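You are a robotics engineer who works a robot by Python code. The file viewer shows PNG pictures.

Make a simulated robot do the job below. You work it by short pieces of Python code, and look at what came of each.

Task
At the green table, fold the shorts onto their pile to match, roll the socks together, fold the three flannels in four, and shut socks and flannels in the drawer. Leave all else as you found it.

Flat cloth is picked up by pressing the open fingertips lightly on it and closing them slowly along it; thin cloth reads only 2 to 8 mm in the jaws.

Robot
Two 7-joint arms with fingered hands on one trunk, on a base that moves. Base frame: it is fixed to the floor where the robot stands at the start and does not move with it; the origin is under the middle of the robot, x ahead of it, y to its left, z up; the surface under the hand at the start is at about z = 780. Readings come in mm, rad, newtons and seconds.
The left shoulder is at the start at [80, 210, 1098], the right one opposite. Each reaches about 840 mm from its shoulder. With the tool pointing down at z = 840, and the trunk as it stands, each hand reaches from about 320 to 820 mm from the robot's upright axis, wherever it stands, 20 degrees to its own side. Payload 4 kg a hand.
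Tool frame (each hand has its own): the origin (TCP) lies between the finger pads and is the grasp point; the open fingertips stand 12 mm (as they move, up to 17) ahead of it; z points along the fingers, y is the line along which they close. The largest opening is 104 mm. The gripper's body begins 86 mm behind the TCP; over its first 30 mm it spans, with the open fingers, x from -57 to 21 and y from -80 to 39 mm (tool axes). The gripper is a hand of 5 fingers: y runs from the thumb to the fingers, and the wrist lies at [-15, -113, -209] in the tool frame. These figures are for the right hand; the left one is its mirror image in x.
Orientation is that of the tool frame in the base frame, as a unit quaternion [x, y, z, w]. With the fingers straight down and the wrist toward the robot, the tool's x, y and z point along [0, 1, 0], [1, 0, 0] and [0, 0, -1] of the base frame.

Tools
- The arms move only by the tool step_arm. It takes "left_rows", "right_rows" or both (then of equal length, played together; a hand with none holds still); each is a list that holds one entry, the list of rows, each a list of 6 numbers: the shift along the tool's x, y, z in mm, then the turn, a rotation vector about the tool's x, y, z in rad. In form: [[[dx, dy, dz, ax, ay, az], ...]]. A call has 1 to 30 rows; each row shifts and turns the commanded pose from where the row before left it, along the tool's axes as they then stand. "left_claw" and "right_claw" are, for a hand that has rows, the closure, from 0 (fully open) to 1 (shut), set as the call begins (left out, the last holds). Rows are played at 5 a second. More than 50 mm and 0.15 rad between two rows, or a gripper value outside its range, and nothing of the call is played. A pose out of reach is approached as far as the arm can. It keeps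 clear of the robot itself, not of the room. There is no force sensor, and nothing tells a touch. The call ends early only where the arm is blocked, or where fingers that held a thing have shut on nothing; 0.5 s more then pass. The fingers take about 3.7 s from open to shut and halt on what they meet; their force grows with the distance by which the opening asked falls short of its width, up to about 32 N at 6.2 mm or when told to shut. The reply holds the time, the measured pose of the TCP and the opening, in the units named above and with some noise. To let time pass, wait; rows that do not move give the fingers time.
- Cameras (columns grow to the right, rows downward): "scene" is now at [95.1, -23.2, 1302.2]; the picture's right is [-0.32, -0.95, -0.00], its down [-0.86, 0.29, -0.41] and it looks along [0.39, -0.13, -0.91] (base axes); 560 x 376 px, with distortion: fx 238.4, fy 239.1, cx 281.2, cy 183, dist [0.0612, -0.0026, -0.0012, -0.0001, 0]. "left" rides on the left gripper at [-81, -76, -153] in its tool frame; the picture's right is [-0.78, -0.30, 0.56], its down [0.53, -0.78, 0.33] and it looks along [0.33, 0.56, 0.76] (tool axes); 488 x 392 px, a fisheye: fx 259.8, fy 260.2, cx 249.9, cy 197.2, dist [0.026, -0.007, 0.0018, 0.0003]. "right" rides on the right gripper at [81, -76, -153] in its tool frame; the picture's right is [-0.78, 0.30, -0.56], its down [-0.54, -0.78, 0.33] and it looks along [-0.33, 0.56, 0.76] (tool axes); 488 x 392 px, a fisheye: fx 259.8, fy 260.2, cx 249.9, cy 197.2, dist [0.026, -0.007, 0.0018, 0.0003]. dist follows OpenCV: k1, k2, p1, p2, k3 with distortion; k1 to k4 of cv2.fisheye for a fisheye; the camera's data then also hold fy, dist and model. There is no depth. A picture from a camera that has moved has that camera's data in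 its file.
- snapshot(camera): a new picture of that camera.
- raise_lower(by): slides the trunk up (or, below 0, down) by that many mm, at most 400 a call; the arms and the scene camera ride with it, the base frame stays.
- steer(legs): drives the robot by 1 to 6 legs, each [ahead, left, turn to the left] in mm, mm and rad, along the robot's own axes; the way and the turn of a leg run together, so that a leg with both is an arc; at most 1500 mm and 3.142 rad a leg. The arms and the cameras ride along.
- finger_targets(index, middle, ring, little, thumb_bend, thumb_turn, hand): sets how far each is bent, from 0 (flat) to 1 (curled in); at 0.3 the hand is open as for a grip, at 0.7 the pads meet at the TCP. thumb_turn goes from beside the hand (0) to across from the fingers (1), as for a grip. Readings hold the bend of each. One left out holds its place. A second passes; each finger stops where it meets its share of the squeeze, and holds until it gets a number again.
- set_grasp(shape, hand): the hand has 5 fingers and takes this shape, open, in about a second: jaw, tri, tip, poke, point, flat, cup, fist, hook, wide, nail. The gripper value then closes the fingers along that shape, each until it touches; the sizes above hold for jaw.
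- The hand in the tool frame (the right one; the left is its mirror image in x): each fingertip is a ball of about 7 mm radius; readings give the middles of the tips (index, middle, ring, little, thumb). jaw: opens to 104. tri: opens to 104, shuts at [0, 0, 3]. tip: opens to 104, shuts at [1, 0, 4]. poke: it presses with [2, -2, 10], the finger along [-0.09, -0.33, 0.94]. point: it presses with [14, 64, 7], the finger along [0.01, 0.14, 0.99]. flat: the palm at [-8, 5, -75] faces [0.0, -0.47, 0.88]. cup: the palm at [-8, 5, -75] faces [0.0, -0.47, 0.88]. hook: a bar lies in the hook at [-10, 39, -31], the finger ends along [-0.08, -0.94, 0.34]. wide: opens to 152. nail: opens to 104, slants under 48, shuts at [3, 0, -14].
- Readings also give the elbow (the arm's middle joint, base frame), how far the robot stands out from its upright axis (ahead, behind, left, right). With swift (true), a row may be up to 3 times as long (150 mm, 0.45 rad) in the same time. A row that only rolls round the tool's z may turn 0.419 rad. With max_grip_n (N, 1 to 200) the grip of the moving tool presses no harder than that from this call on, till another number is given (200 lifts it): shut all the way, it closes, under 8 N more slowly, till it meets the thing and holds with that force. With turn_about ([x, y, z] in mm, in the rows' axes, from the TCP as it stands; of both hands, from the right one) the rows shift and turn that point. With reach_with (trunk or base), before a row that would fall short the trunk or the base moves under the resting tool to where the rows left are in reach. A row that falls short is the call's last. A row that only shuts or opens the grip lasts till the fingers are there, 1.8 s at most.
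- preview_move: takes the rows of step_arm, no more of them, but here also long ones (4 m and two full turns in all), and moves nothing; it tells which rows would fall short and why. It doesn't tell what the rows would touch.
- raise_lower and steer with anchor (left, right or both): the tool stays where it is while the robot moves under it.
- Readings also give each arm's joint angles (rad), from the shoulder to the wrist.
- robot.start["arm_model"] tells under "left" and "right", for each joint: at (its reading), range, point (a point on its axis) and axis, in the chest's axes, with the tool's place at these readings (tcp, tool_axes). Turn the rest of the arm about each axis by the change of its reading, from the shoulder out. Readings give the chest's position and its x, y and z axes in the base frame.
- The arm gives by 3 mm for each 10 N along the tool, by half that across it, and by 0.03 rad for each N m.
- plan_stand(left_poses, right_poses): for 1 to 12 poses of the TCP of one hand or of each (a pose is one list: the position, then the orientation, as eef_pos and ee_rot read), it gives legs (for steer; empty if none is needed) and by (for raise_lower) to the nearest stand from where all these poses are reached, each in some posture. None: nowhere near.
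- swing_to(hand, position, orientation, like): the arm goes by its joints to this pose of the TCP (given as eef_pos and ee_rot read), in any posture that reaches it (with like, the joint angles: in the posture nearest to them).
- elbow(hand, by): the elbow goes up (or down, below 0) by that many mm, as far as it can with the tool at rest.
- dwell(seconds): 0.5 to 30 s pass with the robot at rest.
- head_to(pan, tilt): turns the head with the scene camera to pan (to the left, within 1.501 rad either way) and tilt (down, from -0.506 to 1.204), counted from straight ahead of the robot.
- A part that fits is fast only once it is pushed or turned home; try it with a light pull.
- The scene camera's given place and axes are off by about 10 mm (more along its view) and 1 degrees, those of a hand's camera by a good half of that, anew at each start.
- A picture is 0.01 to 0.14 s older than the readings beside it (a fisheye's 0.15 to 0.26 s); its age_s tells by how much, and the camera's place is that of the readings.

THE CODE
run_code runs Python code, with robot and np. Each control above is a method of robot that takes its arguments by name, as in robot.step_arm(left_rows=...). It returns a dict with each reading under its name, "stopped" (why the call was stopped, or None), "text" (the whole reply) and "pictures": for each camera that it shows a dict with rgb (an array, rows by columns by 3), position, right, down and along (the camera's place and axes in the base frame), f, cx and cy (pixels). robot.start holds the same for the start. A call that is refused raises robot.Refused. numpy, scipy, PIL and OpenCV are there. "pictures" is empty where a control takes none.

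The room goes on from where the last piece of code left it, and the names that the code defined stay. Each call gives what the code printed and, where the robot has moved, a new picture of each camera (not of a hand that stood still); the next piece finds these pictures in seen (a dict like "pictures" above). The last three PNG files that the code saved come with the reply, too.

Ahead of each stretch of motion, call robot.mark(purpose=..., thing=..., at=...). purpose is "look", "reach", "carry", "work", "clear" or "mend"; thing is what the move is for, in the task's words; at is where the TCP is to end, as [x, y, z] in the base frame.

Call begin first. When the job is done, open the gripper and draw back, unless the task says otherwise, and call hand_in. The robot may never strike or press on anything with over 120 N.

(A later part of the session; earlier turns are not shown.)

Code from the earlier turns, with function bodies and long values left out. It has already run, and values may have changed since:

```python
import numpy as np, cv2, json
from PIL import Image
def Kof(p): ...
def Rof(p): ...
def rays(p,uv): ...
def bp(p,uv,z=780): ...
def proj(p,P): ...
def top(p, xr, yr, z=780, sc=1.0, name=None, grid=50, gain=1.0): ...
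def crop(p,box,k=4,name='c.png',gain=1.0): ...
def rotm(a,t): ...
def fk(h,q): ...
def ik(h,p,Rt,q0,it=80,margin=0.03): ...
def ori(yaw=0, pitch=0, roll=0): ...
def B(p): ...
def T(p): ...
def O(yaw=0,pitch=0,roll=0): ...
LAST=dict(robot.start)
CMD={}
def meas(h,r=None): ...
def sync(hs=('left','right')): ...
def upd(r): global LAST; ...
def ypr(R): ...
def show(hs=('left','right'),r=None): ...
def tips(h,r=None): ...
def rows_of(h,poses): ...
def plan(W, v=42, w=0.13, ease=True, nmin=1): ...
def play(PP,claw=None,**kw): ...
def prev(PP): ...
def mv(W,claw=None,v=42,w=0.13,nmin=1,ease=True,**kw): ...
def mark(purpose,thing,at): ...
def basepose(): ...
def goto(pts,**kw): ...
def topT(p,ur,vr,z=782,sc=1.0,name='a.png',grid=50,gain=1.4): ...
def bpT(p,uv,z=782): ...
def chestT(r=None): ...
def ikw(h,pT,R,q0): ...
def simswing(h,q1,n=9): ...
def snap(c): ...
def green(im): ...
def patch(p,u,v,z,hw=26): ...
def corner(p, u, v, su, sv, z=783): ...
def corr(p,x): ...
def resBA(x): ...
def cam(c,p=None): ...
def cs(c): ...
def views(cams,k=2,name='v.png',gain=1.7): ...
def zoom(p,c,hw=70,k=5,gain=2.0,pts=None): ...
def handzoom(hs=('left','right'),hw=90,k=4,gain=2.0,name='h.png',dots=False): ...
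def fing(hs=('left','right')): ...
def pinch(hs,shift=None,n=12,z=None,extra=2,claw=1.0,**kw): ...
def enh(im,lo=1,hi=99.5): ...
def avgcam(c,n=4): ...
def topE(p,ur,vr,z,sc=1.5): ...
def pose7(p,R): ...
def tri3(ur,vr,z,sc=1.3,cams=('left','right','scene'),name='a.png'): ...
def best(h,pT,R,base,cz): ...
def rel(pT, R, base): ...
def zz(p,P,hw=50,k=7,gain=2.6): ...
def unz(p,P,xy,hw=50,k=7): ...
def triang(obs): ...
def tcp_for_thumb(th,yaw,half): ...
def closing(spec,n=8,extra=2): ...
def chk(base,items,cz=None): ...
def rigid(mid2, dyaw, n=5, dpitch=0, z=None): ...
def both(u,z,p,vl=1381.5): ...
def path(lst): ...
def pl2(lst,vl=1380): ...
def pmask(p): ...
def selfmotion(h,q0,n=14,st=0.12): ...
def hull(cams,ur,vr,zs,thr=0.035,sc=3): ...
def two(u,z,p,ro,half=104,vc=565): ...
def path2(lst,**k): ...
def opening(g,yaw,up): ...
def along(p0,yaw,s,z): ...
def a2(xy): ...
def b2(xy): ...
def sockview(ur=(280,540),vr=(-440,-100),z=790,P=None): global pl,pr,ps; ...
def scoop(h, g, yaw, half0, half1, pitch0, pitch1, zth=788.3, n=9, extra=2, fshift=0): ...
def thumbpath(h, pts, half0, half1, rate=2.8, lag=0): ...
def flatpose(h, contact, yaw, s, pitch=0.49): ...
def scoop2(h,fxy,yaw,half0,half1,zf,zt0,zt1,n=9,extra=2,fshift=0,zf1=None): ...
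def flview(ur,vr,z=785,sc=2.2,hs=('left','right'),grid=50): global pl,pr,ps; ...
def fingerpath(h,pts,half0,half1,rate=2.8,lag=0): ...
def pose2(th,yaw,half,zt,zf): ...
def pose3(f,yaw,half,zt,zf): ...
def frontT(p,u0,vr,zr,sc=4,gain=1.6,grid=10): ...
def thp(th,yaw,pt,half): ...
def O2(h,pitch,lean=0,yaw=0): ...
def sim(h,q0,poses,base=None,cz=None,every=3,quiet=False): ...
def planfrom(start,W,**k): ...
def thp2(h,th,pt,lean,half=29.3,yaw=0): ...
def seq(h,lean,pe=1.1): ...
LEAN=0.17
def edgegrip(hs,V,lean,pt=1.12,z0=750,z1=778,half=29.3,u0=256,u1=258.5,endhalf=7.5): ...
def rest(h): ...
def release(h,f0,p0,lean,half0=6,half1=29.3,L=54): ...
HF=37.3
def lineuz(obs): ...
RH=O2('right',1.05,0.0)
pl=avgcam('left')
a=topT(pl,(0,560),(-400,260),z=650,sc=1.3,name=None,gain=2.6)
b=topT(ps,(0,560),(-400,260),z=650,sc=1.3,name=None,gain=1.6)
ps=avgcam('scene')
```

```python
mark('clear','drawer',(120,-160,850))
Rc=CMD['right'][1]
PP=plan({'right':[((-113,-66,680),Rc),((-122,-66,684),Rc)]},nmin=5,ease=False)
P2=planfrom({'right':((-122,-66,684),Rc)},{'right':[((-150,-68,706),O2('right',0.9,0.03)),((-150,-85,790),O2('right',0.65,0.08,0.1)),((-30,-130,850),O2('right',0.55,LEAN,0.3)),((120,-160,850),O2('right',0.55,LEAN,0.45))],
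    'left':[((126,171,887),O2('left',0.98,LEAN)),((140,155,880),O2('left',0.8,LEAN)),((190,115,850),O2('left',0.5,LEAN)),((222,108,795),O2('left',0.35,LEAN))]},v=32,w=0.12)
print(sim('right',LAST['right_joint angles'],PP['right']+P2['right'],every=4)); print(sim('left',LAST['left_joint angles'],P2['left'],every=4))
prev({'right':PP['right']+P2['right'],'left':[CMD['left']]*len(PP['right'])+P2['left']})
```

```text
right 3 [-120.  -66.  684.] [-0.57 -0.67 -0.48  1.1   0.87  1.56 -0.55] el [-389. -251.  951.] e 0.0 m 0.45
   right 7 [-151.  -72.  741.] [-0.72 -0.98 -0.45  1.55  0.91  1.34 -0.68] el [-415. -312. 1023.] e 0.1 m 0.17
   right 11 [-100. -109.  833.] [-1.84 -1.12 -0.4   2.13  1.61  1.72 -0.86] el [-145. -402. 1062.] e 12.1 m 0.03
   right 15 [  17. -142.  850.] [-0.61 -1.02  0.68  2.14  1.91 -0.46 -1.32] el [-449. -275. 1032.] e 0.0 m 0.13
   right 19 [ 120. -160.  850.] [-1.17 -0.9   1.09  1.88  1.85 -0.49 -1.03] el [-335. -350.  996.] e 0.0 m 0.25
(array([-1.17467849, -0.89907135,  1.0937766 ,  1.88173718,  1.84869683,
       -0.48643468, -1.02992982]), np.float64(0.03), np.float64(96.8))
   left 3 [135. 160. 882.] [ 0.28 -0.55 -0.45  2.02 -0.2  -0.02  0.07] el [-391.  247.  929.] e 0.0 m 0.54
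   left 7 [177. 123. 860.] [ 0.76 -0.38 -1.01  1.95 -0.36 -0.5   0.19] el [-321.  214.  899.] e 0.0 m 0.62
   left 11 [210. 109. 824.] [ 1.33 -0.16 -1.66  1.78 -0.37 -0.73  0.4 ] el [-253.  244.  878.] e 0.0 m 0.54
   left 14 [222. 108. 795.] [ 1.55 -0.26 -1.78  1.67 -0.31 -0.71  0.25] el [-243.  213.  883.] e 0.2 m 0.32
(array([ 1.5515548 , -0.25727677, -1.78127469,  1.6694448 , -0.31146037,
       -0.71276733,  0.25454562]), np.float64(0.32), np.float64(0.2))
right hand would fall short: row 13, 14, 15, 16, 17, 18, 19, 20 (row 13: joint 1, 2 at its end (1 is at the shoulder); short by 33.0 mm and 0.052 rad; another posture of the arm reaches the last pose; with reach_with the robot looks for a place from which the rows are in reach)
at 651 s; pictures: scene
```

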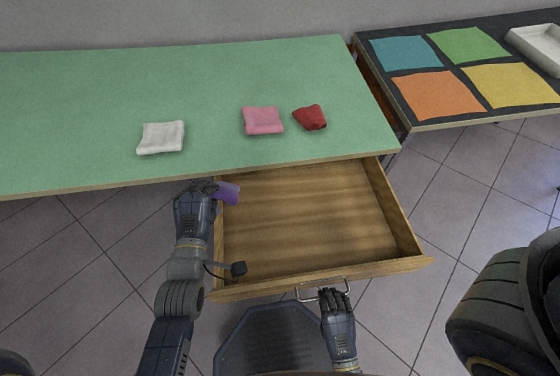

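```python
def rpath(p1,z1,p2,z2):
    return [((-148,-68,703),O2('right',0.88,0.0)),((-146,-72,z1),O2('right',p1,0.04,0.05)),((-55,-95,z2),O2('right',p2,0.1,0.15)),((120,-160,835),O2('right',0.5,LEAN,0.45))]
for a in ((0.45,772,0.3,790),(0.3,772,0.15,785),(0.55,765,0.3,790)):
    P2=planfrom({'right':((-122,-66,684),Rc)},{'right':rpath(*a)},v=32,w=0.12)
    print(a,sim('right',LAST['right_joint angles'],PP['right']+P2['right'],every=3,quiet=a[0]!=0.45)); prev({'right':PP['right']+P2['right']})
def lseq():
    L='left'
    return [((190,115,850),O2(L,0.5,LEAN)),((222,108,795),O2(L,0.35,LEAN)),((222,108,757),O2(L,0.35,LEAN)),((130,108,672),O2(L,0.45,LEAN)),((105,108,690),O2(L,0.4,LEAN)),((130,140,800),O2(L,0.3,LEAN)),
      thp2(L,(330,320,850),0.5,LEAN,HF),thp2(L,(400,360,799),0.6,LEAN,HF),thp2(L,(285,360,799),0.6,LEAN,HF),thp2(L,(236,360,820),0.8,LEAN,HF),thp2(L,(226,360,754),1.15,LEAN,HF),((262,360,793),O2(L,1.15,LEAN)),((262,340,900),O2(L,0.7,LEAN)),((222,100,880),O2(L,0.35,LEAN)),((222,-28,790),O2(L,0.35,LEAN)),((130,-28,672),O2(L,0.45,LEAN))]
PL_=plan({'left':lseq()})
print(sim('left',LAST['left_joint angles'],PL_['left'],every=3))
```

```text
right 2 [-118.  -66.  683.] [-0.57 -0.67 -0.47  1.1   0.87  1.55 -0.55] el [-388. -251.  950.] e 0.0 m 0.45
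   right 5 [-135.  -67.  691.] [-0.58 -0.73 -0.49  1.17  0.87  1.54 -0.58] el [-399. -259.  964.] e 0.0 m 0.42
   right 8 [-147.  -69.  747.] [-0.68 -1.06 -0.45  1.74  1.02  1.15 -0.83] el [-430. -312. 1045.] e 0.0 m 0.09
   right 11 [-112.  -81.  782.] [-1.33 -1.09 -0.3   2.15  1.73  1.23 -1.14] el [-286. -404. 1054.] e 0.2 m 0.06
   right 14 [ -26. -104.  797.] [-0.79 -1.12  0.27  2.23  2.53  0.27 -2.01] el [-425. -329. 1062.] e 0.2 m 0.03
   right 17 [  57. -133.  817.] [-1.19 -1.12  0.68  2.07  2.83  0.08 -1.97] el [-341. -387. 1059.] e 10.0 m 0.03
   right 20 [ 120. -160.  835.] [-1.25 -0.97  1.06  1.86  1.86 -0.41 -0.99] el [-321. -369. 1013.] e 0.0 m 0.19
(0.45, 772, 0.3, 790) (array([-1.25299429, -0.96598604,  1.06021785,  1.86151342,  1.86004306,
       -0.40858146, -0.98943442]), np.float64(0.03), np.float64(20.5))
right hand would fall short: row 14, 15, 16, 17, 18, 19, 20, 21 (row 14: joint 1, 2 at its end (1 is at the shoulder); short by 11.0 mm and 0.017 rad; another posture of the arm reaches the last pose; with reach_with the robot looks for a place from which the rows are in reach)
(0.3, 772, 0.15, 785) (array([-1.32131339, -1.06396723,  1.01146105,  1.86148281,  2.06151285,
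       -0.30312322, -1.11358847]), np.float64(0.03), np.float64(20.7))
right hand would fall short: row 18, 19, 20, 21 (row 18: joint 2, 5 at its end (1 is at the shoulder); short by 11.0 mm and 0.017 rad; another posture of the arm reaches the last pose; with reach_with the robot looks for a place from which the rows are in reach)
(0.55, 765, 0.3, 790) (array([-1.25758224, -0.97271659,  1.05706762,  1.86150702,  1.87105645,
       -0.40119742, -0.99515938]), np.float64(0.03), np.float64(16.6))
right hand would fall short: row 13, 14, 15, 16, 17, 18, 19, 20 (row 13: joint 1, 2 at its end (1 is at the shoulder); short by 7.0 mm and 0.017 rad; another posture of the arm reaches the last pose; with reach_with the robot looks for a place from which the rows are in reach)
   left 2 [165. 129. 871.] [ 0.66 -0.46 -0.86  1.98 -0.28 -0.33  0.06] el [-347.  208.  912.] e 0.2 m 0.58
   left 5 [222. 108. 794.] [ 1.54 -0.27 -1.76  1.67 -0.31 -0.71  0.24] el [-244.  210.  884.] e 0.2 m 0.32
   left 8 [172. 108. 689.] [ 0.86 -0.31 -1.03  1.45 -0.55 -0.24  0.48] el [-301.  219.  892.] e 0.0 m 0.84
   left 11 [110. 117. 734.] [ 0.44 -0.46 -0.69  1.77 -0.48 -0.4   0.41] el [-360.  235.  912.] e 0.1 m 0.69
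   left 14 [162. 170. 825.] [ 0.38 -0.19 -0.58  1.99 -0.13 -0.82  0.21] el [-295.  268.  883.] e 0.0 m 0.58
   left 17 [255. 245. 857.] [ 0.46  0.13 -0.46  1.8   0.22 -0.86  0.01] el [-206.  302.  875.] e 0.0 m 0.76
   left 20 [355. 316. 870.] [ 0.52  0.46 -0.42  1.42  0.5  -0.72 -0.17] el [-125.  348.  897.] e 0.0 m 1.14
   left 23 [408. 363. 822.] [ 0.57  0.59 -0.5   1.01  1.03 -0.4  -0.66] el [-98. 374. 915.] e 0.1 m 0.97
   left 26 [287. 360. 833.] [ 0.85  0.15 -0.5   1.52  1.07 -0.57 -0.9 ] el [-211.  312.  875.] e 0.2 m 1.01
   left 29 [240. 360. 798.] [ 0.99 -0.03 -0.46  1.27  2.13 -0.8  -2.13] el [-245.  266.  875.] e 0.0 m 0.73
   left 32 [262. 352. 852.] [ 0.97 -0.   -0.52  1.54  1.63 -0.57 -1.54] el [-241.  275.  874.] e 0.1 m 0.9
   left 35 [253. 291. 898.] [ 0.81  0.09 -0.63  1.88  0.47 -0.76 -0.26] el [-223.  300.  874.] e 0.1 m 0.69
   left 38 [230. 170. 889.] [ 0.51  0.14 -0.8   1.93 -0.1  -0.94  0.38] el [-205.  310.  875.] e 0.1 m 0.64
   left 41 [223.  50. 863.] [ 0.13  0.37 -0.91  1.71 -0.33 -1.14  0.91] el [-127.  312.  890.] e 0.0 m 0.85
   left 44 [218. -28. 778.] [-0.13  0.44 -0.95  1.34 -0.53 -1.03  1.32] el [-104.  284.  898.] e 0.1 m 0.98
   left 47 [145. -29. 687.] [-0.16  0.23 -1.04  1.19 -0.97 -0.95  1.72] el [-163.  292.  880.] e 0.0 m 1.06
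   left 48 [130. -28. 672.] [-0.17  0.2  -1.06  1.16 -1.03 -0.95  1.8 ] el [-170.  293.  878.] e 0.0 m 1.06
(array([-0.17452958,  0.1972462 , -1.05723726,  1.15760182, -1.03369629,
       -0.95110318,  1.80279804]), np.float64(0.32), np.float64(0.3))
at 651 s; pictures: scene
```

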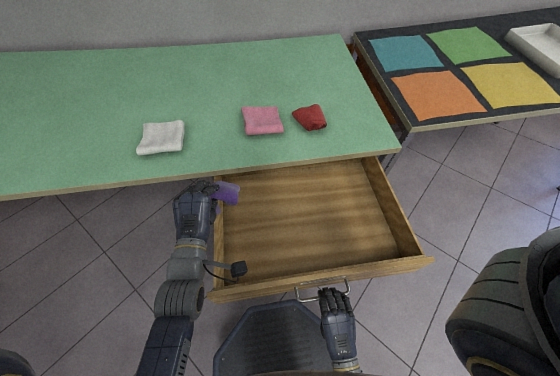

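```python
def rpath(p1,z1,p2,z2,v1=-68,v2=-70,end=((120,-110,830),0.6,0.3)):
    return [((-146,-67,700),O2('right',0.95,0.0)),((-146,v1,z1),O2('right',p1,0.0,0.0)),((-50,v2,z2),O2('right',p2,0.0,0.0)),(end[0],O2('right',end[1],0.1,end[2]))]
for a in ((0.95,785,0.95,803),(0.8,780,0.8,800),(0.8,780,0.8,800,-50,-30),(1.05,790,1.1,808),(0.8,780,0.8,800,-90,-130)):
    P2=planfrom({'right':((-122,-66,684),Rc)},{'right':rpath(*a)},v=32,w=0.12)
    print(a,sim('right',LAST['right_joint angles'],PP['right']+P2['right'],every=3,quiet=a[0]!=0.95)); prev({'right':PP['right']+P2['right']})
```

```text
right 2 [-118.  -66.  683.] [-0.57 -0.67 -0.47  1.1   0.87  1.55 -0.55] el [-388. -251.  950.] e 0.0 m 0.45
   right 5 [-136.  -67.  690.] [-0.57 -0.71 -0.5   1.13  0.86  1.57 -0.57] el [-397. -255.  960.] e 0.3 m 0.44
   right 8 [-146.  -68.  773.] [-0.64 -0.94 -0.51  1.52  0.83  1.5  -0.73] el [-423. -294. 1013.] e 0.0 m 0.21
   right 11 [-68. -69. 800.] [-0.71 -0.92 -0.34  1.73  0.92  1.27 -0.82] el [-411. -302. 1008.] e 0.0 m 0.23
   right 14 [ 22. -80. 815.] [-0.85 -0.93  0.06  1.98  1.16  0.71 -0.88] el [-392. -324. 1011.] e 0.1 m 0.22
   right 17 [ 106. -105.  828.] [-1.22 -0.94  0.65  2.02  1.99  0.24 -1.3 ] el [-324. -366. 1010.] e 0.0 m 0.22
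   right 18 [ 120. -110.  830.] [-1.36 -1.    0.74  1.99  2.13  0.24 -1.31] el [-294. -386. 1025.] e 0.0 m 0.15
(0.95, 785, 0.95, 803) (array([-1.35668304, -0.99886538,  0.74054872,  1.99160128,  2.13410905,
        0.2379902 , -1.31273265]), np.float64(0.15), np.float64(0.3))
every row is in reach
(0.8, 780, 0.8, 800) (array([-1.31015468, -0.9631982 ,  0.7487695 ,  1.99153908,  2.23798911,
        0.19488291, -1.45397979]), np.float64(0.11), np.float64(0.3))
every row is in reach
(0.8, 780, 0.8, 800, -50, -30) (array([-1.26520877, -0.92910788,  0.75482273,  1.99145436,  2.39529169,
        0.15798581, -1.64660569]), np.float64(0.15), np.float64(0.3))
every row is in reach
(1.05, 790, 1.1, 808) (array([-0.68542158, -0.57636108,  0.66645954,  1.9920004 ,  1.15152105,
       -0.4055777 , -0.77576675]), np.float64(0.23), np.float64(0.2))
every row is in reach
(0.8, 780, 0.8, 800, -90, -130) (array([-1.40083385, -1.03279574,  0.7310328 ,  1.99149619,  2.06986877,
        0.28161043, -1.21242224]), np.float64(0.04), np.float64(0.3))
every row is in reach
at 651 s; pictures: scene
```

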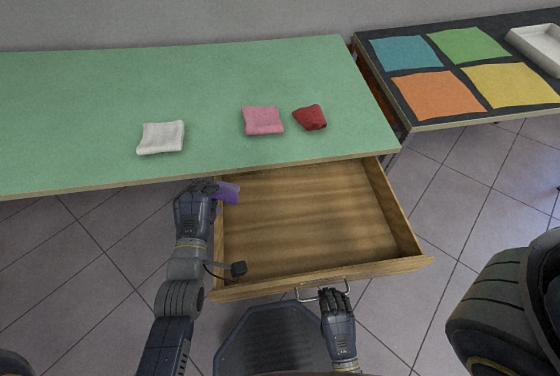

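```python
Rr='right'
RW=[((-146,-67,700),O2(Rr,0.97,0.0)),((-144,-68,798),O2(Rr,1.05,0.0)),((-50,-70,818),O2(Rr,1.1,0.0)),((170,-110,840),O2(Rr,0.85,0.1,0.15))]
LW=[((126,171,887),O2('left',0.98,LEAN)),((140,155,880),O2('left',0.8,LEAN)),((190,115,850),O2('left',0.5,LEAN)),((222,108,795),O2('left',0.35,LEAN))]
P2=planfrom({Rr:((-122,-66,684),Rc)},{Rr:RW,'left':LW},v=32,w=0.12)
def rseq():
    L=Rr
    return [thp2(L,(330,0,850),0.6,LEAN,HF),thp2(L,(432,22,799),0.6,LEAN,HF),thp2(L,(285,22,799),0.6,LEAN,HF),thp2(L,(236,22,820),0.8,LEAN,HF),thp2(L,(226,22,754),1.15,LEAN,HF),((262,22,793),O2(L,1.15,LEAN)),((262,10,900),O2(L,0.7,LEAN)),((222,-150,860),O2(L,0.35,LEAN)),((222,-190,790),O2(L,0.35,LEAN)),((130,-190,672),O2(L,0.45,LEAN))]
P3=planfrom({Rr:RW[-1]},{Rr:rseq()})
print(sim(Rr,LAST['right_joint angles'],PP[Rr]+P2[Rr]+P3[Rr],every=3))
prev({Rr:PP[Rr]+P2[Rr],'left':[CMD['left']]*len(PP[Rr])+P2['left']}); prev({Rr:PP[Rr]+P2[Rr]+P3[Rr]})
```

```text
right 2 [-118.  -66.  683.] [-0.57 -0.67 -0.47  1.1   0.87  1.55 -0.55] el [-388. -251.  950.] e 0.0 m 0.45
   right 5 [-136.  -67.  690.] [-0.56 -0.71 -0.5   1.12  0.86  1.58 -0.56] el [-396. -254.  959.] e 0.3 m 0.43
   right 8 [-145.  -68.  774.] [-0.63 -0.9  -0.51  1.45  0.8   1.57 -0.71] el [-418. -288. 1003.] e 0.0 m 0.25
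   right 11 [-84. -69. 814.] [-0.71 -0.9  -0.38  1.64  0.81  1.44 -0.77] el [-407. -300. 1002.] e 0.0 m 0.25
   right 14 [  8. -75. 826.] [-0.82 -0.84 -0.09  1.8   0.94  1.08 -0.77] el [-386. -309.  990.] e 0.0 m 0.31
   right 17 [ 99. -92. 836.] [-0.94 -0.76  0.31  1.89  1.11  0.6  -0.74] el [-361. -309.  971.] e 0.0 m 0.39
   right 20 [ 170. -110.  840.] [-1.1  -0.64  0.71  1.83  1.19  0.22 -0.69] el [-323. -299.  943.] e 0.0 m 0.51
   right 23 [244. -55. 866.] [-0.2  -0.08  0.11  1.79  0.36 -0.32 -0.25] el [-268. -142.  878.] e 0.1 m 0.78
   right 26 [354.  -2. 873.] [-0.24  0.37  0.02  1.43 -0.14 -0.54  0.28] el [-137. -114.  888.] e 0.0 m 1.14
   right 29 [461.  21. 823.] [-0.27  0.74  0.1   0.72 -0.29 -0.21  0.38] el [-43. -85. 941.] e 0.0 m 0.68
   right 32 [340.  22. 822.] [-0.39  0.32  0.12  1.33 -0.33 -0.41  0.45] el [-156. -105.  884.] e 0.1 m 1.24
   right 35 [252.  22. 839.] [-0.61 -0.04  0.19  1.56 -1.64 -0.28  1.77] el [-253. -151.  876.] e 0.2 m 1.01
   right 38 [262.  21. 799.] [-0.69  0.02  0.3   1.19 -2.69 -0.59  2.79] el [-238. -139.  875.] e 0.0 m 0.17
   right 41 [262.  11. 899.] [-0.61  0.07  0.27  1.78 -0.42 -0.5   0.52] el [-226. -130.  874.] e 0.0 m 0.79
   right 44 [234. -92. 881.] [-0.37  0.06  0.4   1.92  0.21 -0.87 -0.07] el [-228. -128.  874.] e 0.1 m 0.65
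   right 47 [ 223. -184.  813.] [-0.17  0.08  0.55  1.74  0.53 -0.96 -0.48] el [-218. -124.  875.] e 0.0 m 0.83
   right 50 [ 172. -192.  707.] [-0.2  -0.18  0.54  1.54  1.02 -0.57 -0.92] el [-294. -139.  883.] e 0.2 m 0.98
   right 52 [ 130. -190.  672.] [-0.21 -0.31  0.51  1.48  1.42 -0.46 -1.29] el [-333. -148.  895.] e 0.1 m 0.84
(array([-0.21262862, -0.31313326,  0.50559346,  1.47611317,  1.41897686,
       -0.45630513, -1.28627227]), np.float64(0.17), np.float64(0.3))
every row is in reach
every row is in reach
at 651 s; pictures: scene
```

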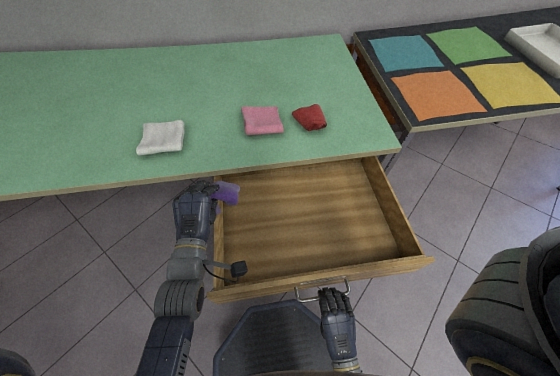

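```python
mark('clear','drawer',(-122,-66,684))
play(PP,{Rr:1-60/104})
mark('carry','purple flannel',(222,108,795))
play(P2); show(); fing(['left'])
pl=avgcam('left'); pr=avgcam('right'); ps=avgcam('scene'); P=(235,108,745)
Image.fromarray(np.hstack([zz(pl,P,120,3,2.4),zz(pr,P,90,4,2.6),zz(ps,P,60,6,1.7)])).save('h.png')
```

```text
left tcp [221.8 108.3 794.8] ypr [-0.003  0.354 -0.164] d_cmd [-0.2  0.3 -0.2] w 0.0 elbow [-244.  217.  883.] q [ 1.52 -0.24 -1.76  1.68 -0.31 -0.71  0.27]
right tcp [ 170.  -108.7  839.7] ypr [0.149 0.853 0.104] d_cmd [-0.   1.3 -0.3] w 58.5 elbow [-324. -299.  944.] q [-1.09 -0.64  0.7   1.83  1.17  0.24 -0.68]
t 657.4 chest [-300.6   72.8 1175.5] hd -0.006 out [560.0, 270.0, 280.0, 450.0]
left bend [0.67, 0.7, 0.73, 0.72, 0.7, 1.0] tips(tool) [[-7.9, 5.1, 5.0], [12.3, 3.3, 6.0], [0.9, -13.0, 4.6]] tipz [793.2 788.5 790.7 785.9]
at 658 s; pictures: scene, right, left
```

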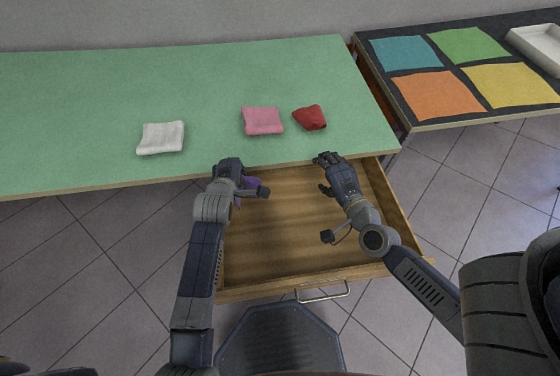

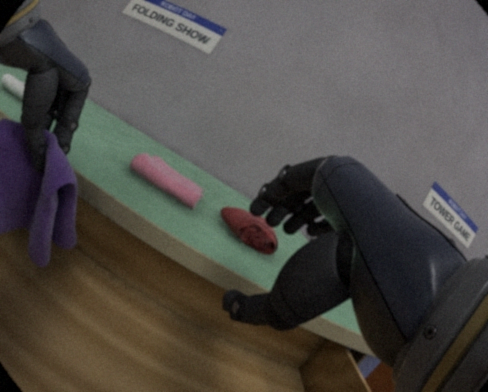

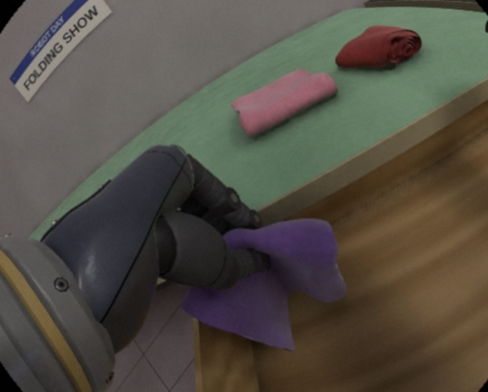

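```python
P=(235,108,745)
im=np.hstack([zz(pl,P,120,3,2.4),zz(pr,P,90,4,2.6),zz(ps,P,60,6,1.7)]); print(im.shape)
Image.fromarray(im).save('z1.png')
```

```text
(720, 2160, 3)
at 658 s; pictures: none, as the robot has not moved
```

```python
Image.fromarray(im).resize((1944,648)).save('h.png')
```

```text
at 658 s; pictures: h.png
```

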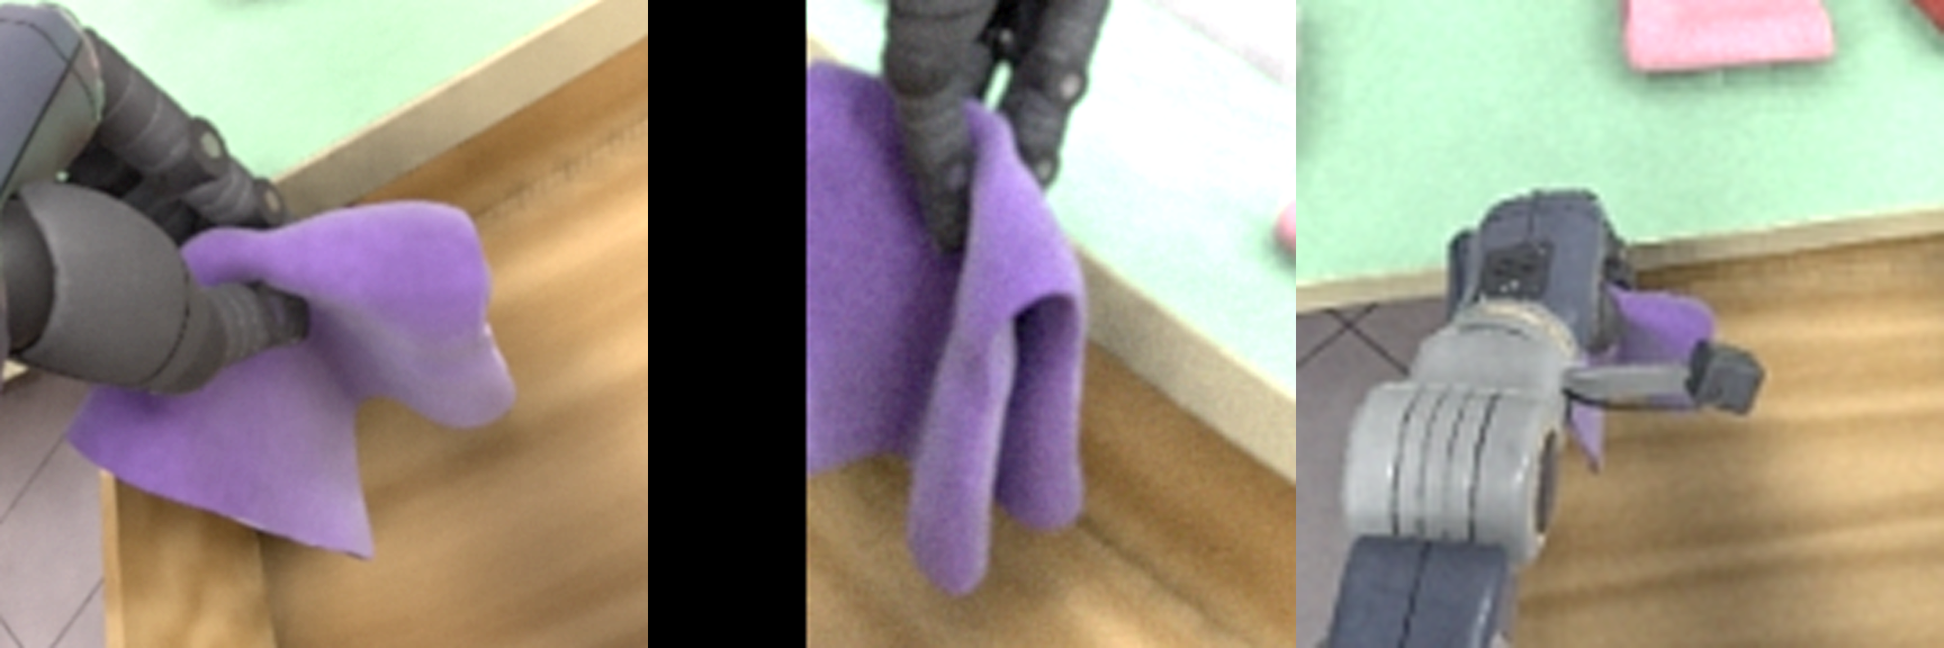

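```python
def unz(p,P,hw,k,xy): c=np.round(proj(p,B(P))[0]); return c-hw+(np.array(xy,float)+0.5)/k-0.5
lb=(unz(pl,P,120,2.7,(372,557)),unz(ps,P,60,5.4,(1599-1296,470)))
print('left bottom',triang([(pl,lb[0]),(ps,lb[1])]))
print('right near bottom',triang([(pl,unz(pl,P,120,2.7,(485,420))),(pr,unz(pr,P,90,3.6,(948-648,592)))]))
print('right top',triang([(pl,unz(pl,P,120,2.7,(482,250))),(pr,unz(pr,P,90,3.6,(1045-648,292)))]))
o=T(pl['position']); d=T(rays(pl,[unz(pl,P,120,2.7,(68,437))])[0]); print('left top ray',[np.round(o+d*(z-o[2])/d[2]) for z in (800,780,760)])
print(np.round(tips('left'),1), LAST['left_fingertips'])
```

```text
left bottom (array([181. , 135.6, 671.8]), [0.1, 0.0])
right near bottom (array([222. ,  79. , 659.9]), [1.1, 0.9])
right top (array([189.4,  54.5, 795.7]), [4.6, 2.9])
left top ray [array([191., 166., 800.]), array([207., 185., 780.]), array([223., 203., 760.])]
[[227.8  99.6 793.2]
 [227.7 119.4 788.5]
 [220.7 135.2 790.7]
 [222.2 153.3 799.3]
 [211.2 108.4 785.9]] [[-7.9, 5.1, 5.0], [12.3, 3.3, 6.0], [27.1, -2.5, -1.0], [43.8, 1.8, -11.4], [0.9, -13.0, 4.6]]
at 658 s; pictures: none, as the robot has not moved
```

```python
def dview(P,hl=120,hr=90,hs_=60):
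    global pl,pr,ps
    pl=avgcam('left'); pr=avgcam('right'); ps=avgcam('scene')
    im=np.hstack([cv2.resize(zz(p,P,hw,4,g),(640,640),interpolation=cv2.INTER_AREA if hw*8>640 else cv2.INTER_CUBIC) for p,hw,g in ((pl,hl,2.5),(pr,hr,2.7),(ps,hs_,1.8))]); Image.fromarray(im).save('h.png')
mark('carry','purple flannel',(115,105,672))
mv({'left':[((224,108,780),O2('left',0.33,LEAN)),((200,106,766),O2('left',0.33,LEAN)),((168,104,742),O2('left',0.35,LEAN))]},v=12)
show(['left']); dview((195,105,700))
```

```text
left tcp [167.8 104.5 740.9] ypr [-0.001  0.35  -0.169] d_cmd [-0.2  0.5 -1.1] w 0.0 elbow [-303.  221.  892.] q [ 0.82 -0.31 -1.06  1.66 -0.41 -0.51  0.35]
t 660.2 chest [-300.7   72.9 1174.8] hd -0.006 out [520.0, 270.0, 300.0, 450.0]
at 660 s; pictures: scene, left, h.png
```

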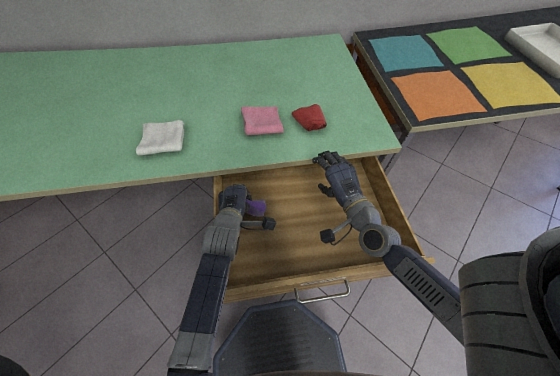

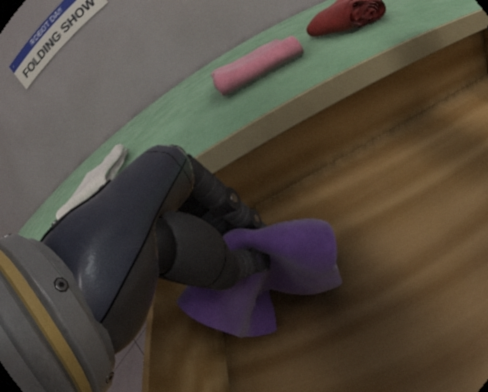

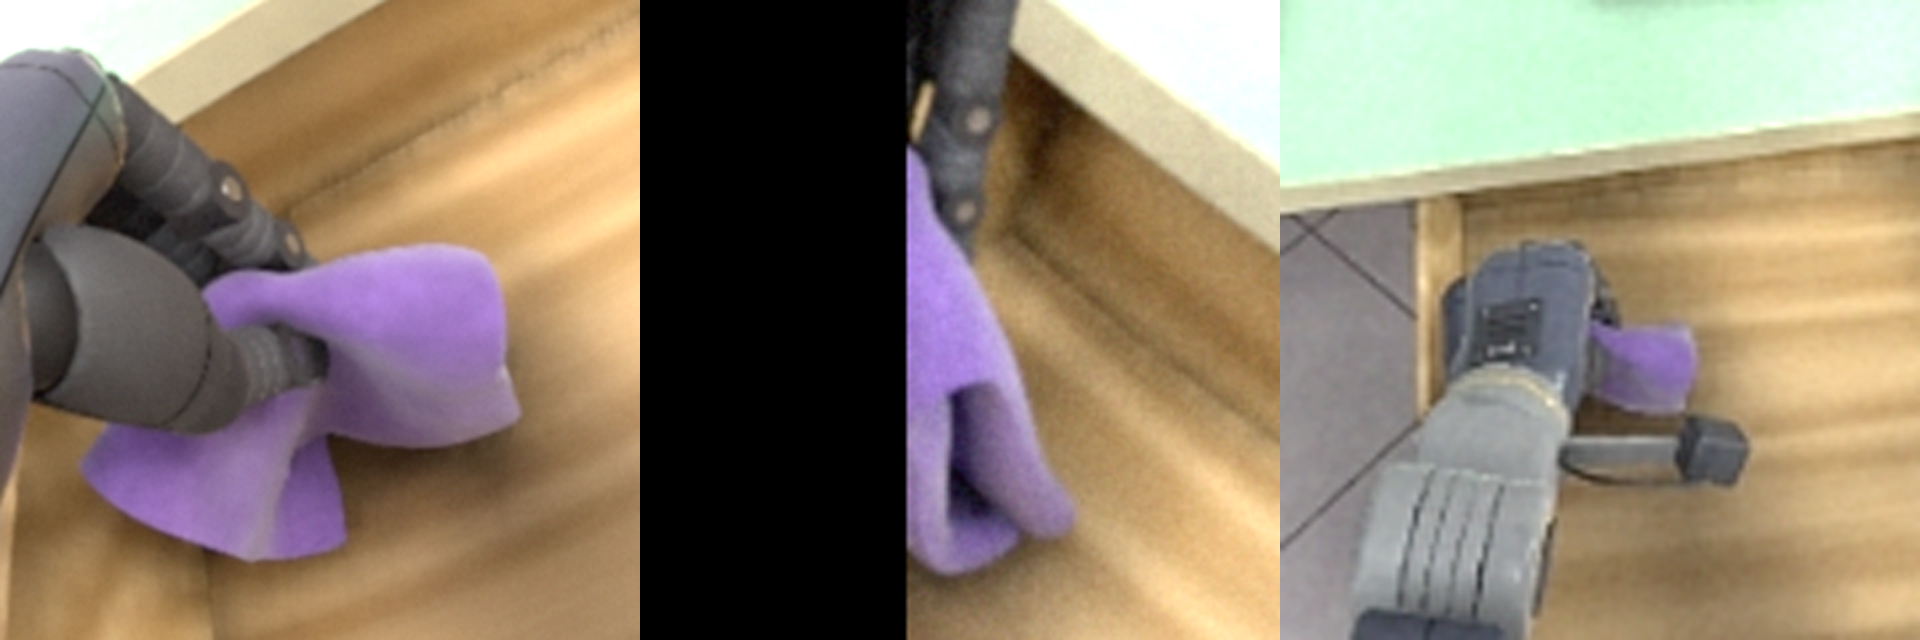

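```python
YL=-np.pi/2
def L2(p,y=YL): return O2('left',p,LEAN,y)
WA=[((166,110,785),L2(0.25,-0.35)),((160,130,800),L2(0.05,YL))]
WB=[((160,126,782),L2(0.0)),((160,98,765),L2(-0.15)),((160,62,738),L2(-0.35))]
WC=[((160,30,700),L2(-0.52)),((160,14,676),L2(-0.62))]
WD=[((160,-25,720),L2(-0.5)),((200,100,850),L2(0.0,-0.9)),thp2('left',(330,320,850),0.5,LEAN,HF)]
PA=plan({'left':WA+WB+WC+WD})
print(sim('left',LAST['left_joint angles'],PA['left'],every=3)); prev(PA)
```

```text
left 2 [166. 109. 782.] [ 0.62 -0.07 -0.88  1.79  0.16 -0.84 -0.07] el [-259.  276.  877.] e 0.1 m 0.77
   left 5 [164. 116. 792.] [ 0.63  0.15 -0.84  1.72  0.61 -1.11 -0.46] el [-203.  315.  876.] e 0.0 m 0.85
   left 8 [162. 124. 797.] [ 0.6   0.41 -0.85  1.55  0.93 -1.32 -0.73] el [-141.  356.  894.] e 0.0 m 0.69
   left 11 [161. 130. 800.] [ 0.49  0.64 -0.87  1.32  1.17 -1.5  -0.98] el [-80. 375. 926.] e 0.0 m 0.51
   left 14 [160.  92. 761.] [ 0.24  0.77 -0.97  1.12  1.08 -1.47 -0.91] el [-29. 346. 952.] e 0.1 m 0.54
   left 17 [160.  23. 687.] [-0.32  0.96 -1.03  0.5   0.99 -1.31 -0.75] el [ 12. 223. 996.] e 0.0 m 0.47
   left 20 [162. -19. 749.] [-0.23  0.97 -1.    0.76  1.   -1.35 -0.55] el [ 18. 243. 997.] e 0.1 m 0.66
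   left 23 [179.  40. 820.] [ 0.17  0.82 -0.95  1.28  0.93 -1.39 -0.31] el [-15. 335. 962.] e 0.0 m 0.62
   left 26 [207. 114. 853.] [ 0.48  0.65 -0.88  1.54  0.86 -1.33 -0.26] el [-75. 375. 928.] e 0.0 m 0.68
   left 29 [255. 191. 864.] [ 0.65  0.51 -0.82  1.63  0.7  -1.14 -0.22] el [-123.  376.  906.] e 0.0 m 0.87
   left 32 [325. 278. 869.] [ 0.7   0.49 -0.71  1.51  0.59 -0.83 -0.15] el [-132.  374.  902.] e 0.0 m 1.05
   left 34 [362. 320. 870.] [ 0.67  0.52 -0.65  1.39  0.54 -0.67 -0.08] el [-123.  376.  906.] e 0.0 m 1.17
(array([ 0.66865514,  0.51587582, -0.65099427,  1.39291215,  0.53677355,
       -0.66560325, -0.07651722]), np.float64(0.3), np.float64(0.2))
every row is in reach
at 660 s; pictures: scene
```

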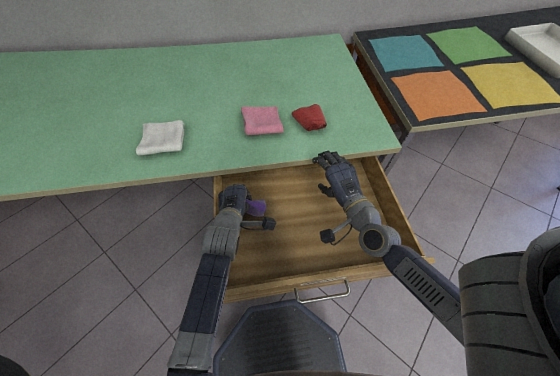

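```python
W={'left':WA,'right':[((195,-170,848),O2('right',0.7,0.12,0.3)),((215,-290,860),O2('right',0.5,LEAN,0.75))]}
PP=plan(W,v=24,w=0.12); print(sim('right',LAST['right_joint angles'],PP['right'],every=4))
if prev(PP):
    mark('mend','purple flannel',(160,130,800))
    play(PP); show(); dview((160,135,735),120,60,60)
```

```text
right 3 [ 196. -173.  848.] [-1.55 -1.09  0.98  1.73  0.99  0.2   0.05] el [-249. -406. 1046.] e 0.0 m 0.06
   right 7 [ 206. -230.  855.] [-1.57 -1.12  1.22  1.5  -0.45  0.48  1.51] el [-244. -409. 1050.] e 0.0 m 0.03
   right 11 [ 213. -274.  859.] [-1.7  -1.11  1.45  1.21 -0.68  0.9   1.67] el [-211. -407. 1045.] e 0.0 m 0.04
   right 14 [ 215. -290.  860.] [-1.8  -1.11  1.57  1.04 -0.75  1.11  1.68] el [-185. -403. 1043.] e 0.3 m 0.04
(array([-1.79676758, -1.11473614,  1.5689043 ,  1.04487375, -0.75456759,
        1.10670323,  1.6831112 ]), np.float64(0.03), np.float64(0.3))
every row is in reach
left tcp [159.8 130.6 798.4] ypr [-1.57   0.051 -0.172] d_cmd [-0.2  0.6 -1.6] w 0.0 elbow [-61. 375. 937.] q [ 0.44  0.7  -0.87  1.24  1.23 -1.56 -1.08]
right tcp [ 214.9 -288.5  859.5] ypr [0.748 0.497 0.173] d_cmd [-0.1  1.5 -0.5] w 58.5 elbow [-186. -410. 1056.] q [-1.78 -1.16  1.49  1.07 -0.67  1.07  1.66]
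t 664.7 chest [-299.3   72.6 1174.4] hd -0.006 out [580.0, 270.0, 370.0, 590.0]
at 667 s; pictures: scene, right, left, h.png
```

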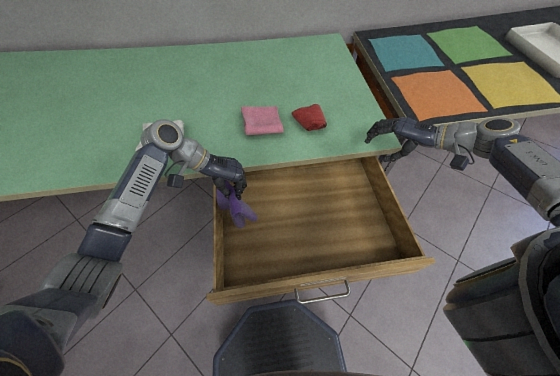

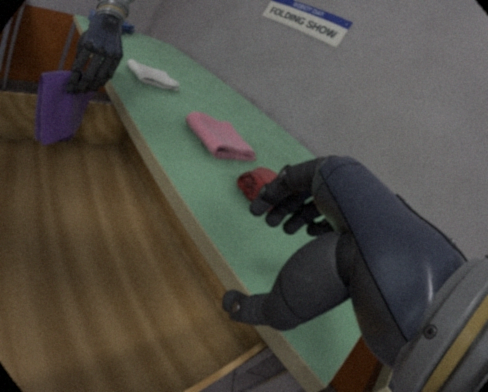

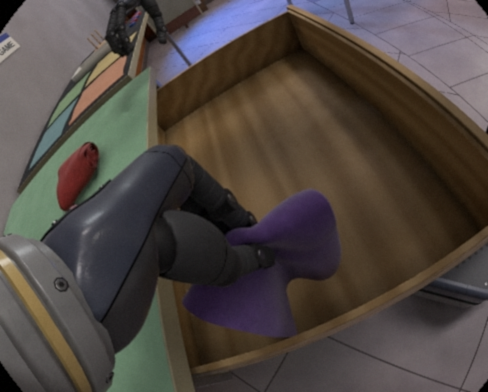

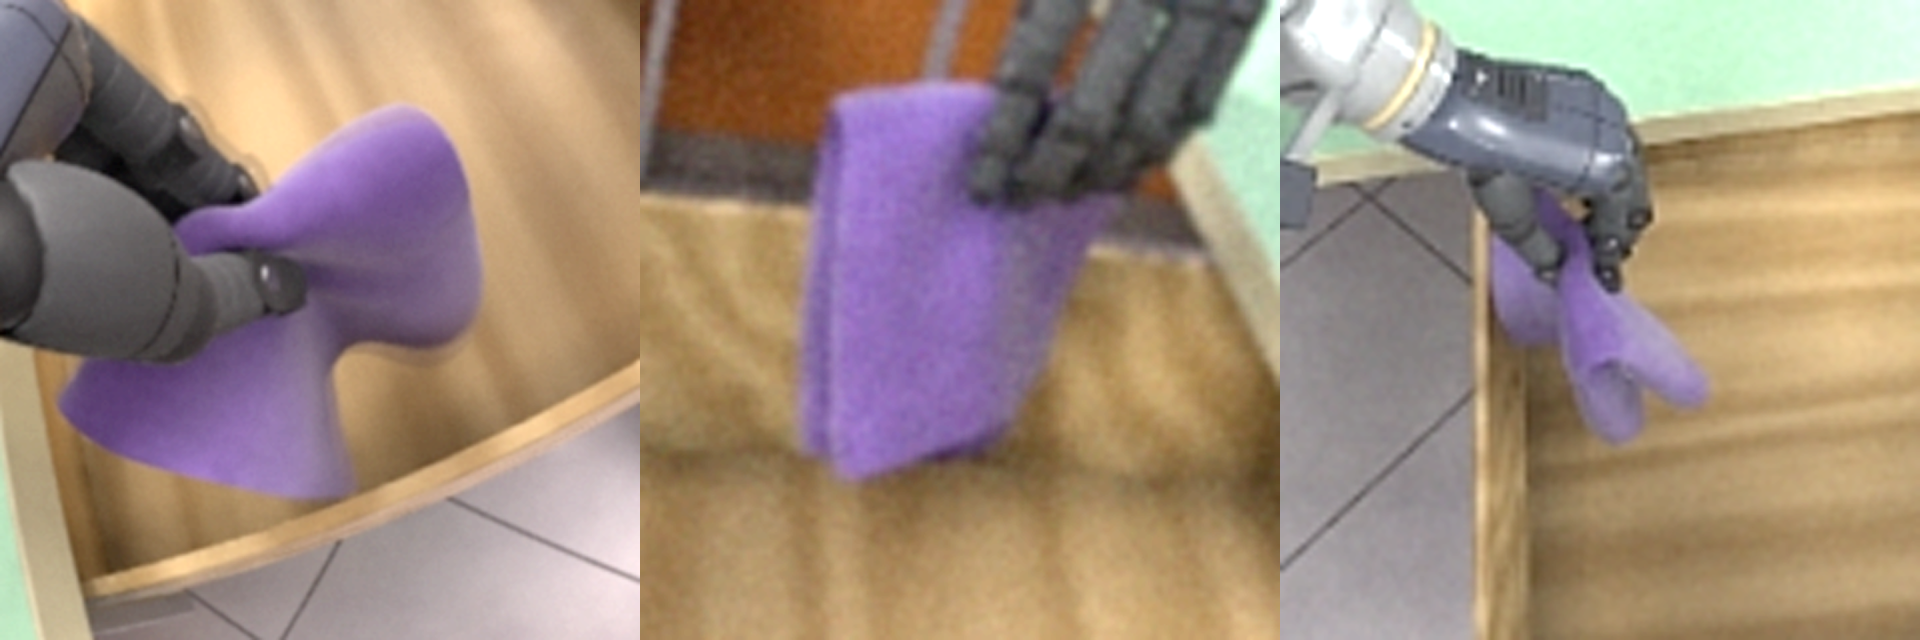

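```python
mark('carry','purple flannel',(160,10,676))
mv({'left':[((160,112,792),L2(-0.55))]},v=12,w=0.11)
show(['left']); dview((160,125,725),120,60,60)
```

```text
left tcp [160.  112.5 790.8] ypr [-1.568 -0.551 -0.169] d_cmd [-0.   0.5 -1.2] w 0.0 elbow [  8. 326. 984.] q [ 0.11  0.92 -1.05  1.12  0.93 -1.68 -0.66]
t 668.5 chest [-299.    72.1 1174.4] hd -0.006 out [580.0, 270.0, 330.0, 590.0]
at 669 s; pictures: scene, left, h.png
```

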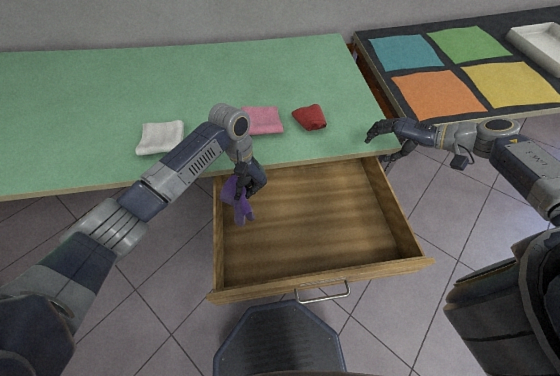

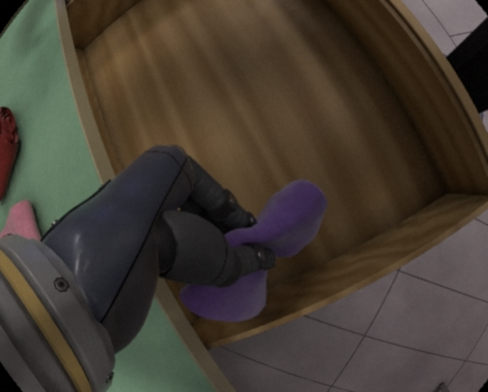

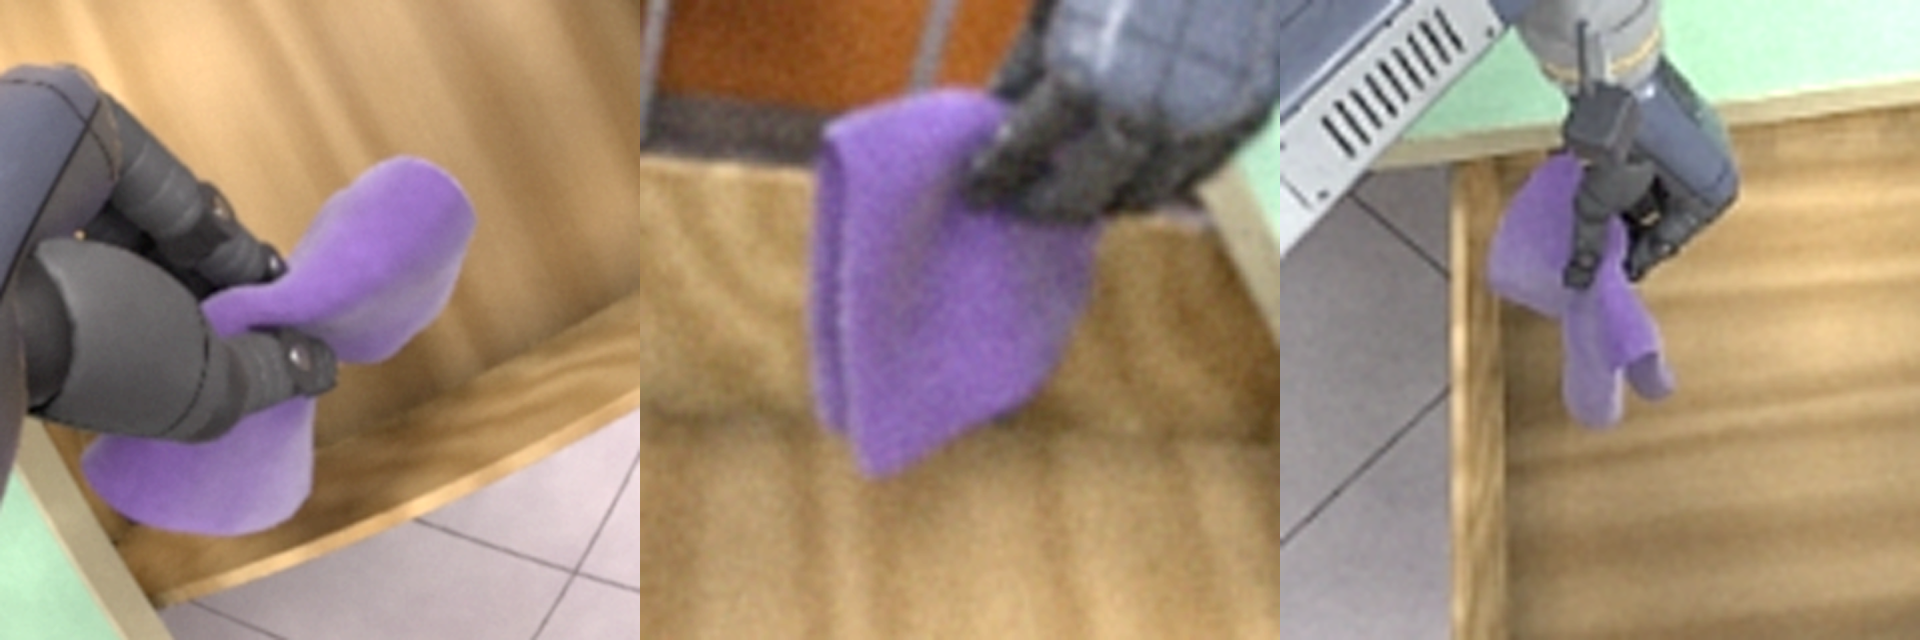

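```python
mv({'left':[((160,92,778),L2(-0.58)),((160,62,760),L2(-0.6)),((160,36,735),L2(-0.62))]},v=12)
show(['left']); dview((160,70,690),120,60,60)
```

```text
left tcp [159.5  36.5 733.4] ypr [-1.564 -0.618 -0.163] d_cmd [-0.5  0.5 -1.6] w 0.0 elbow [ 17. 245. 996.] q [-0.22  0.97 -1.03  0.73  0.91 -1.49 -0.64]
t 671.1 chest [-299.1   71.9 1174.4] hd -0.006 out [580.0, 270.0, 280.0, 590.0]
at 671 s; pictures: scene, left, h.png
```

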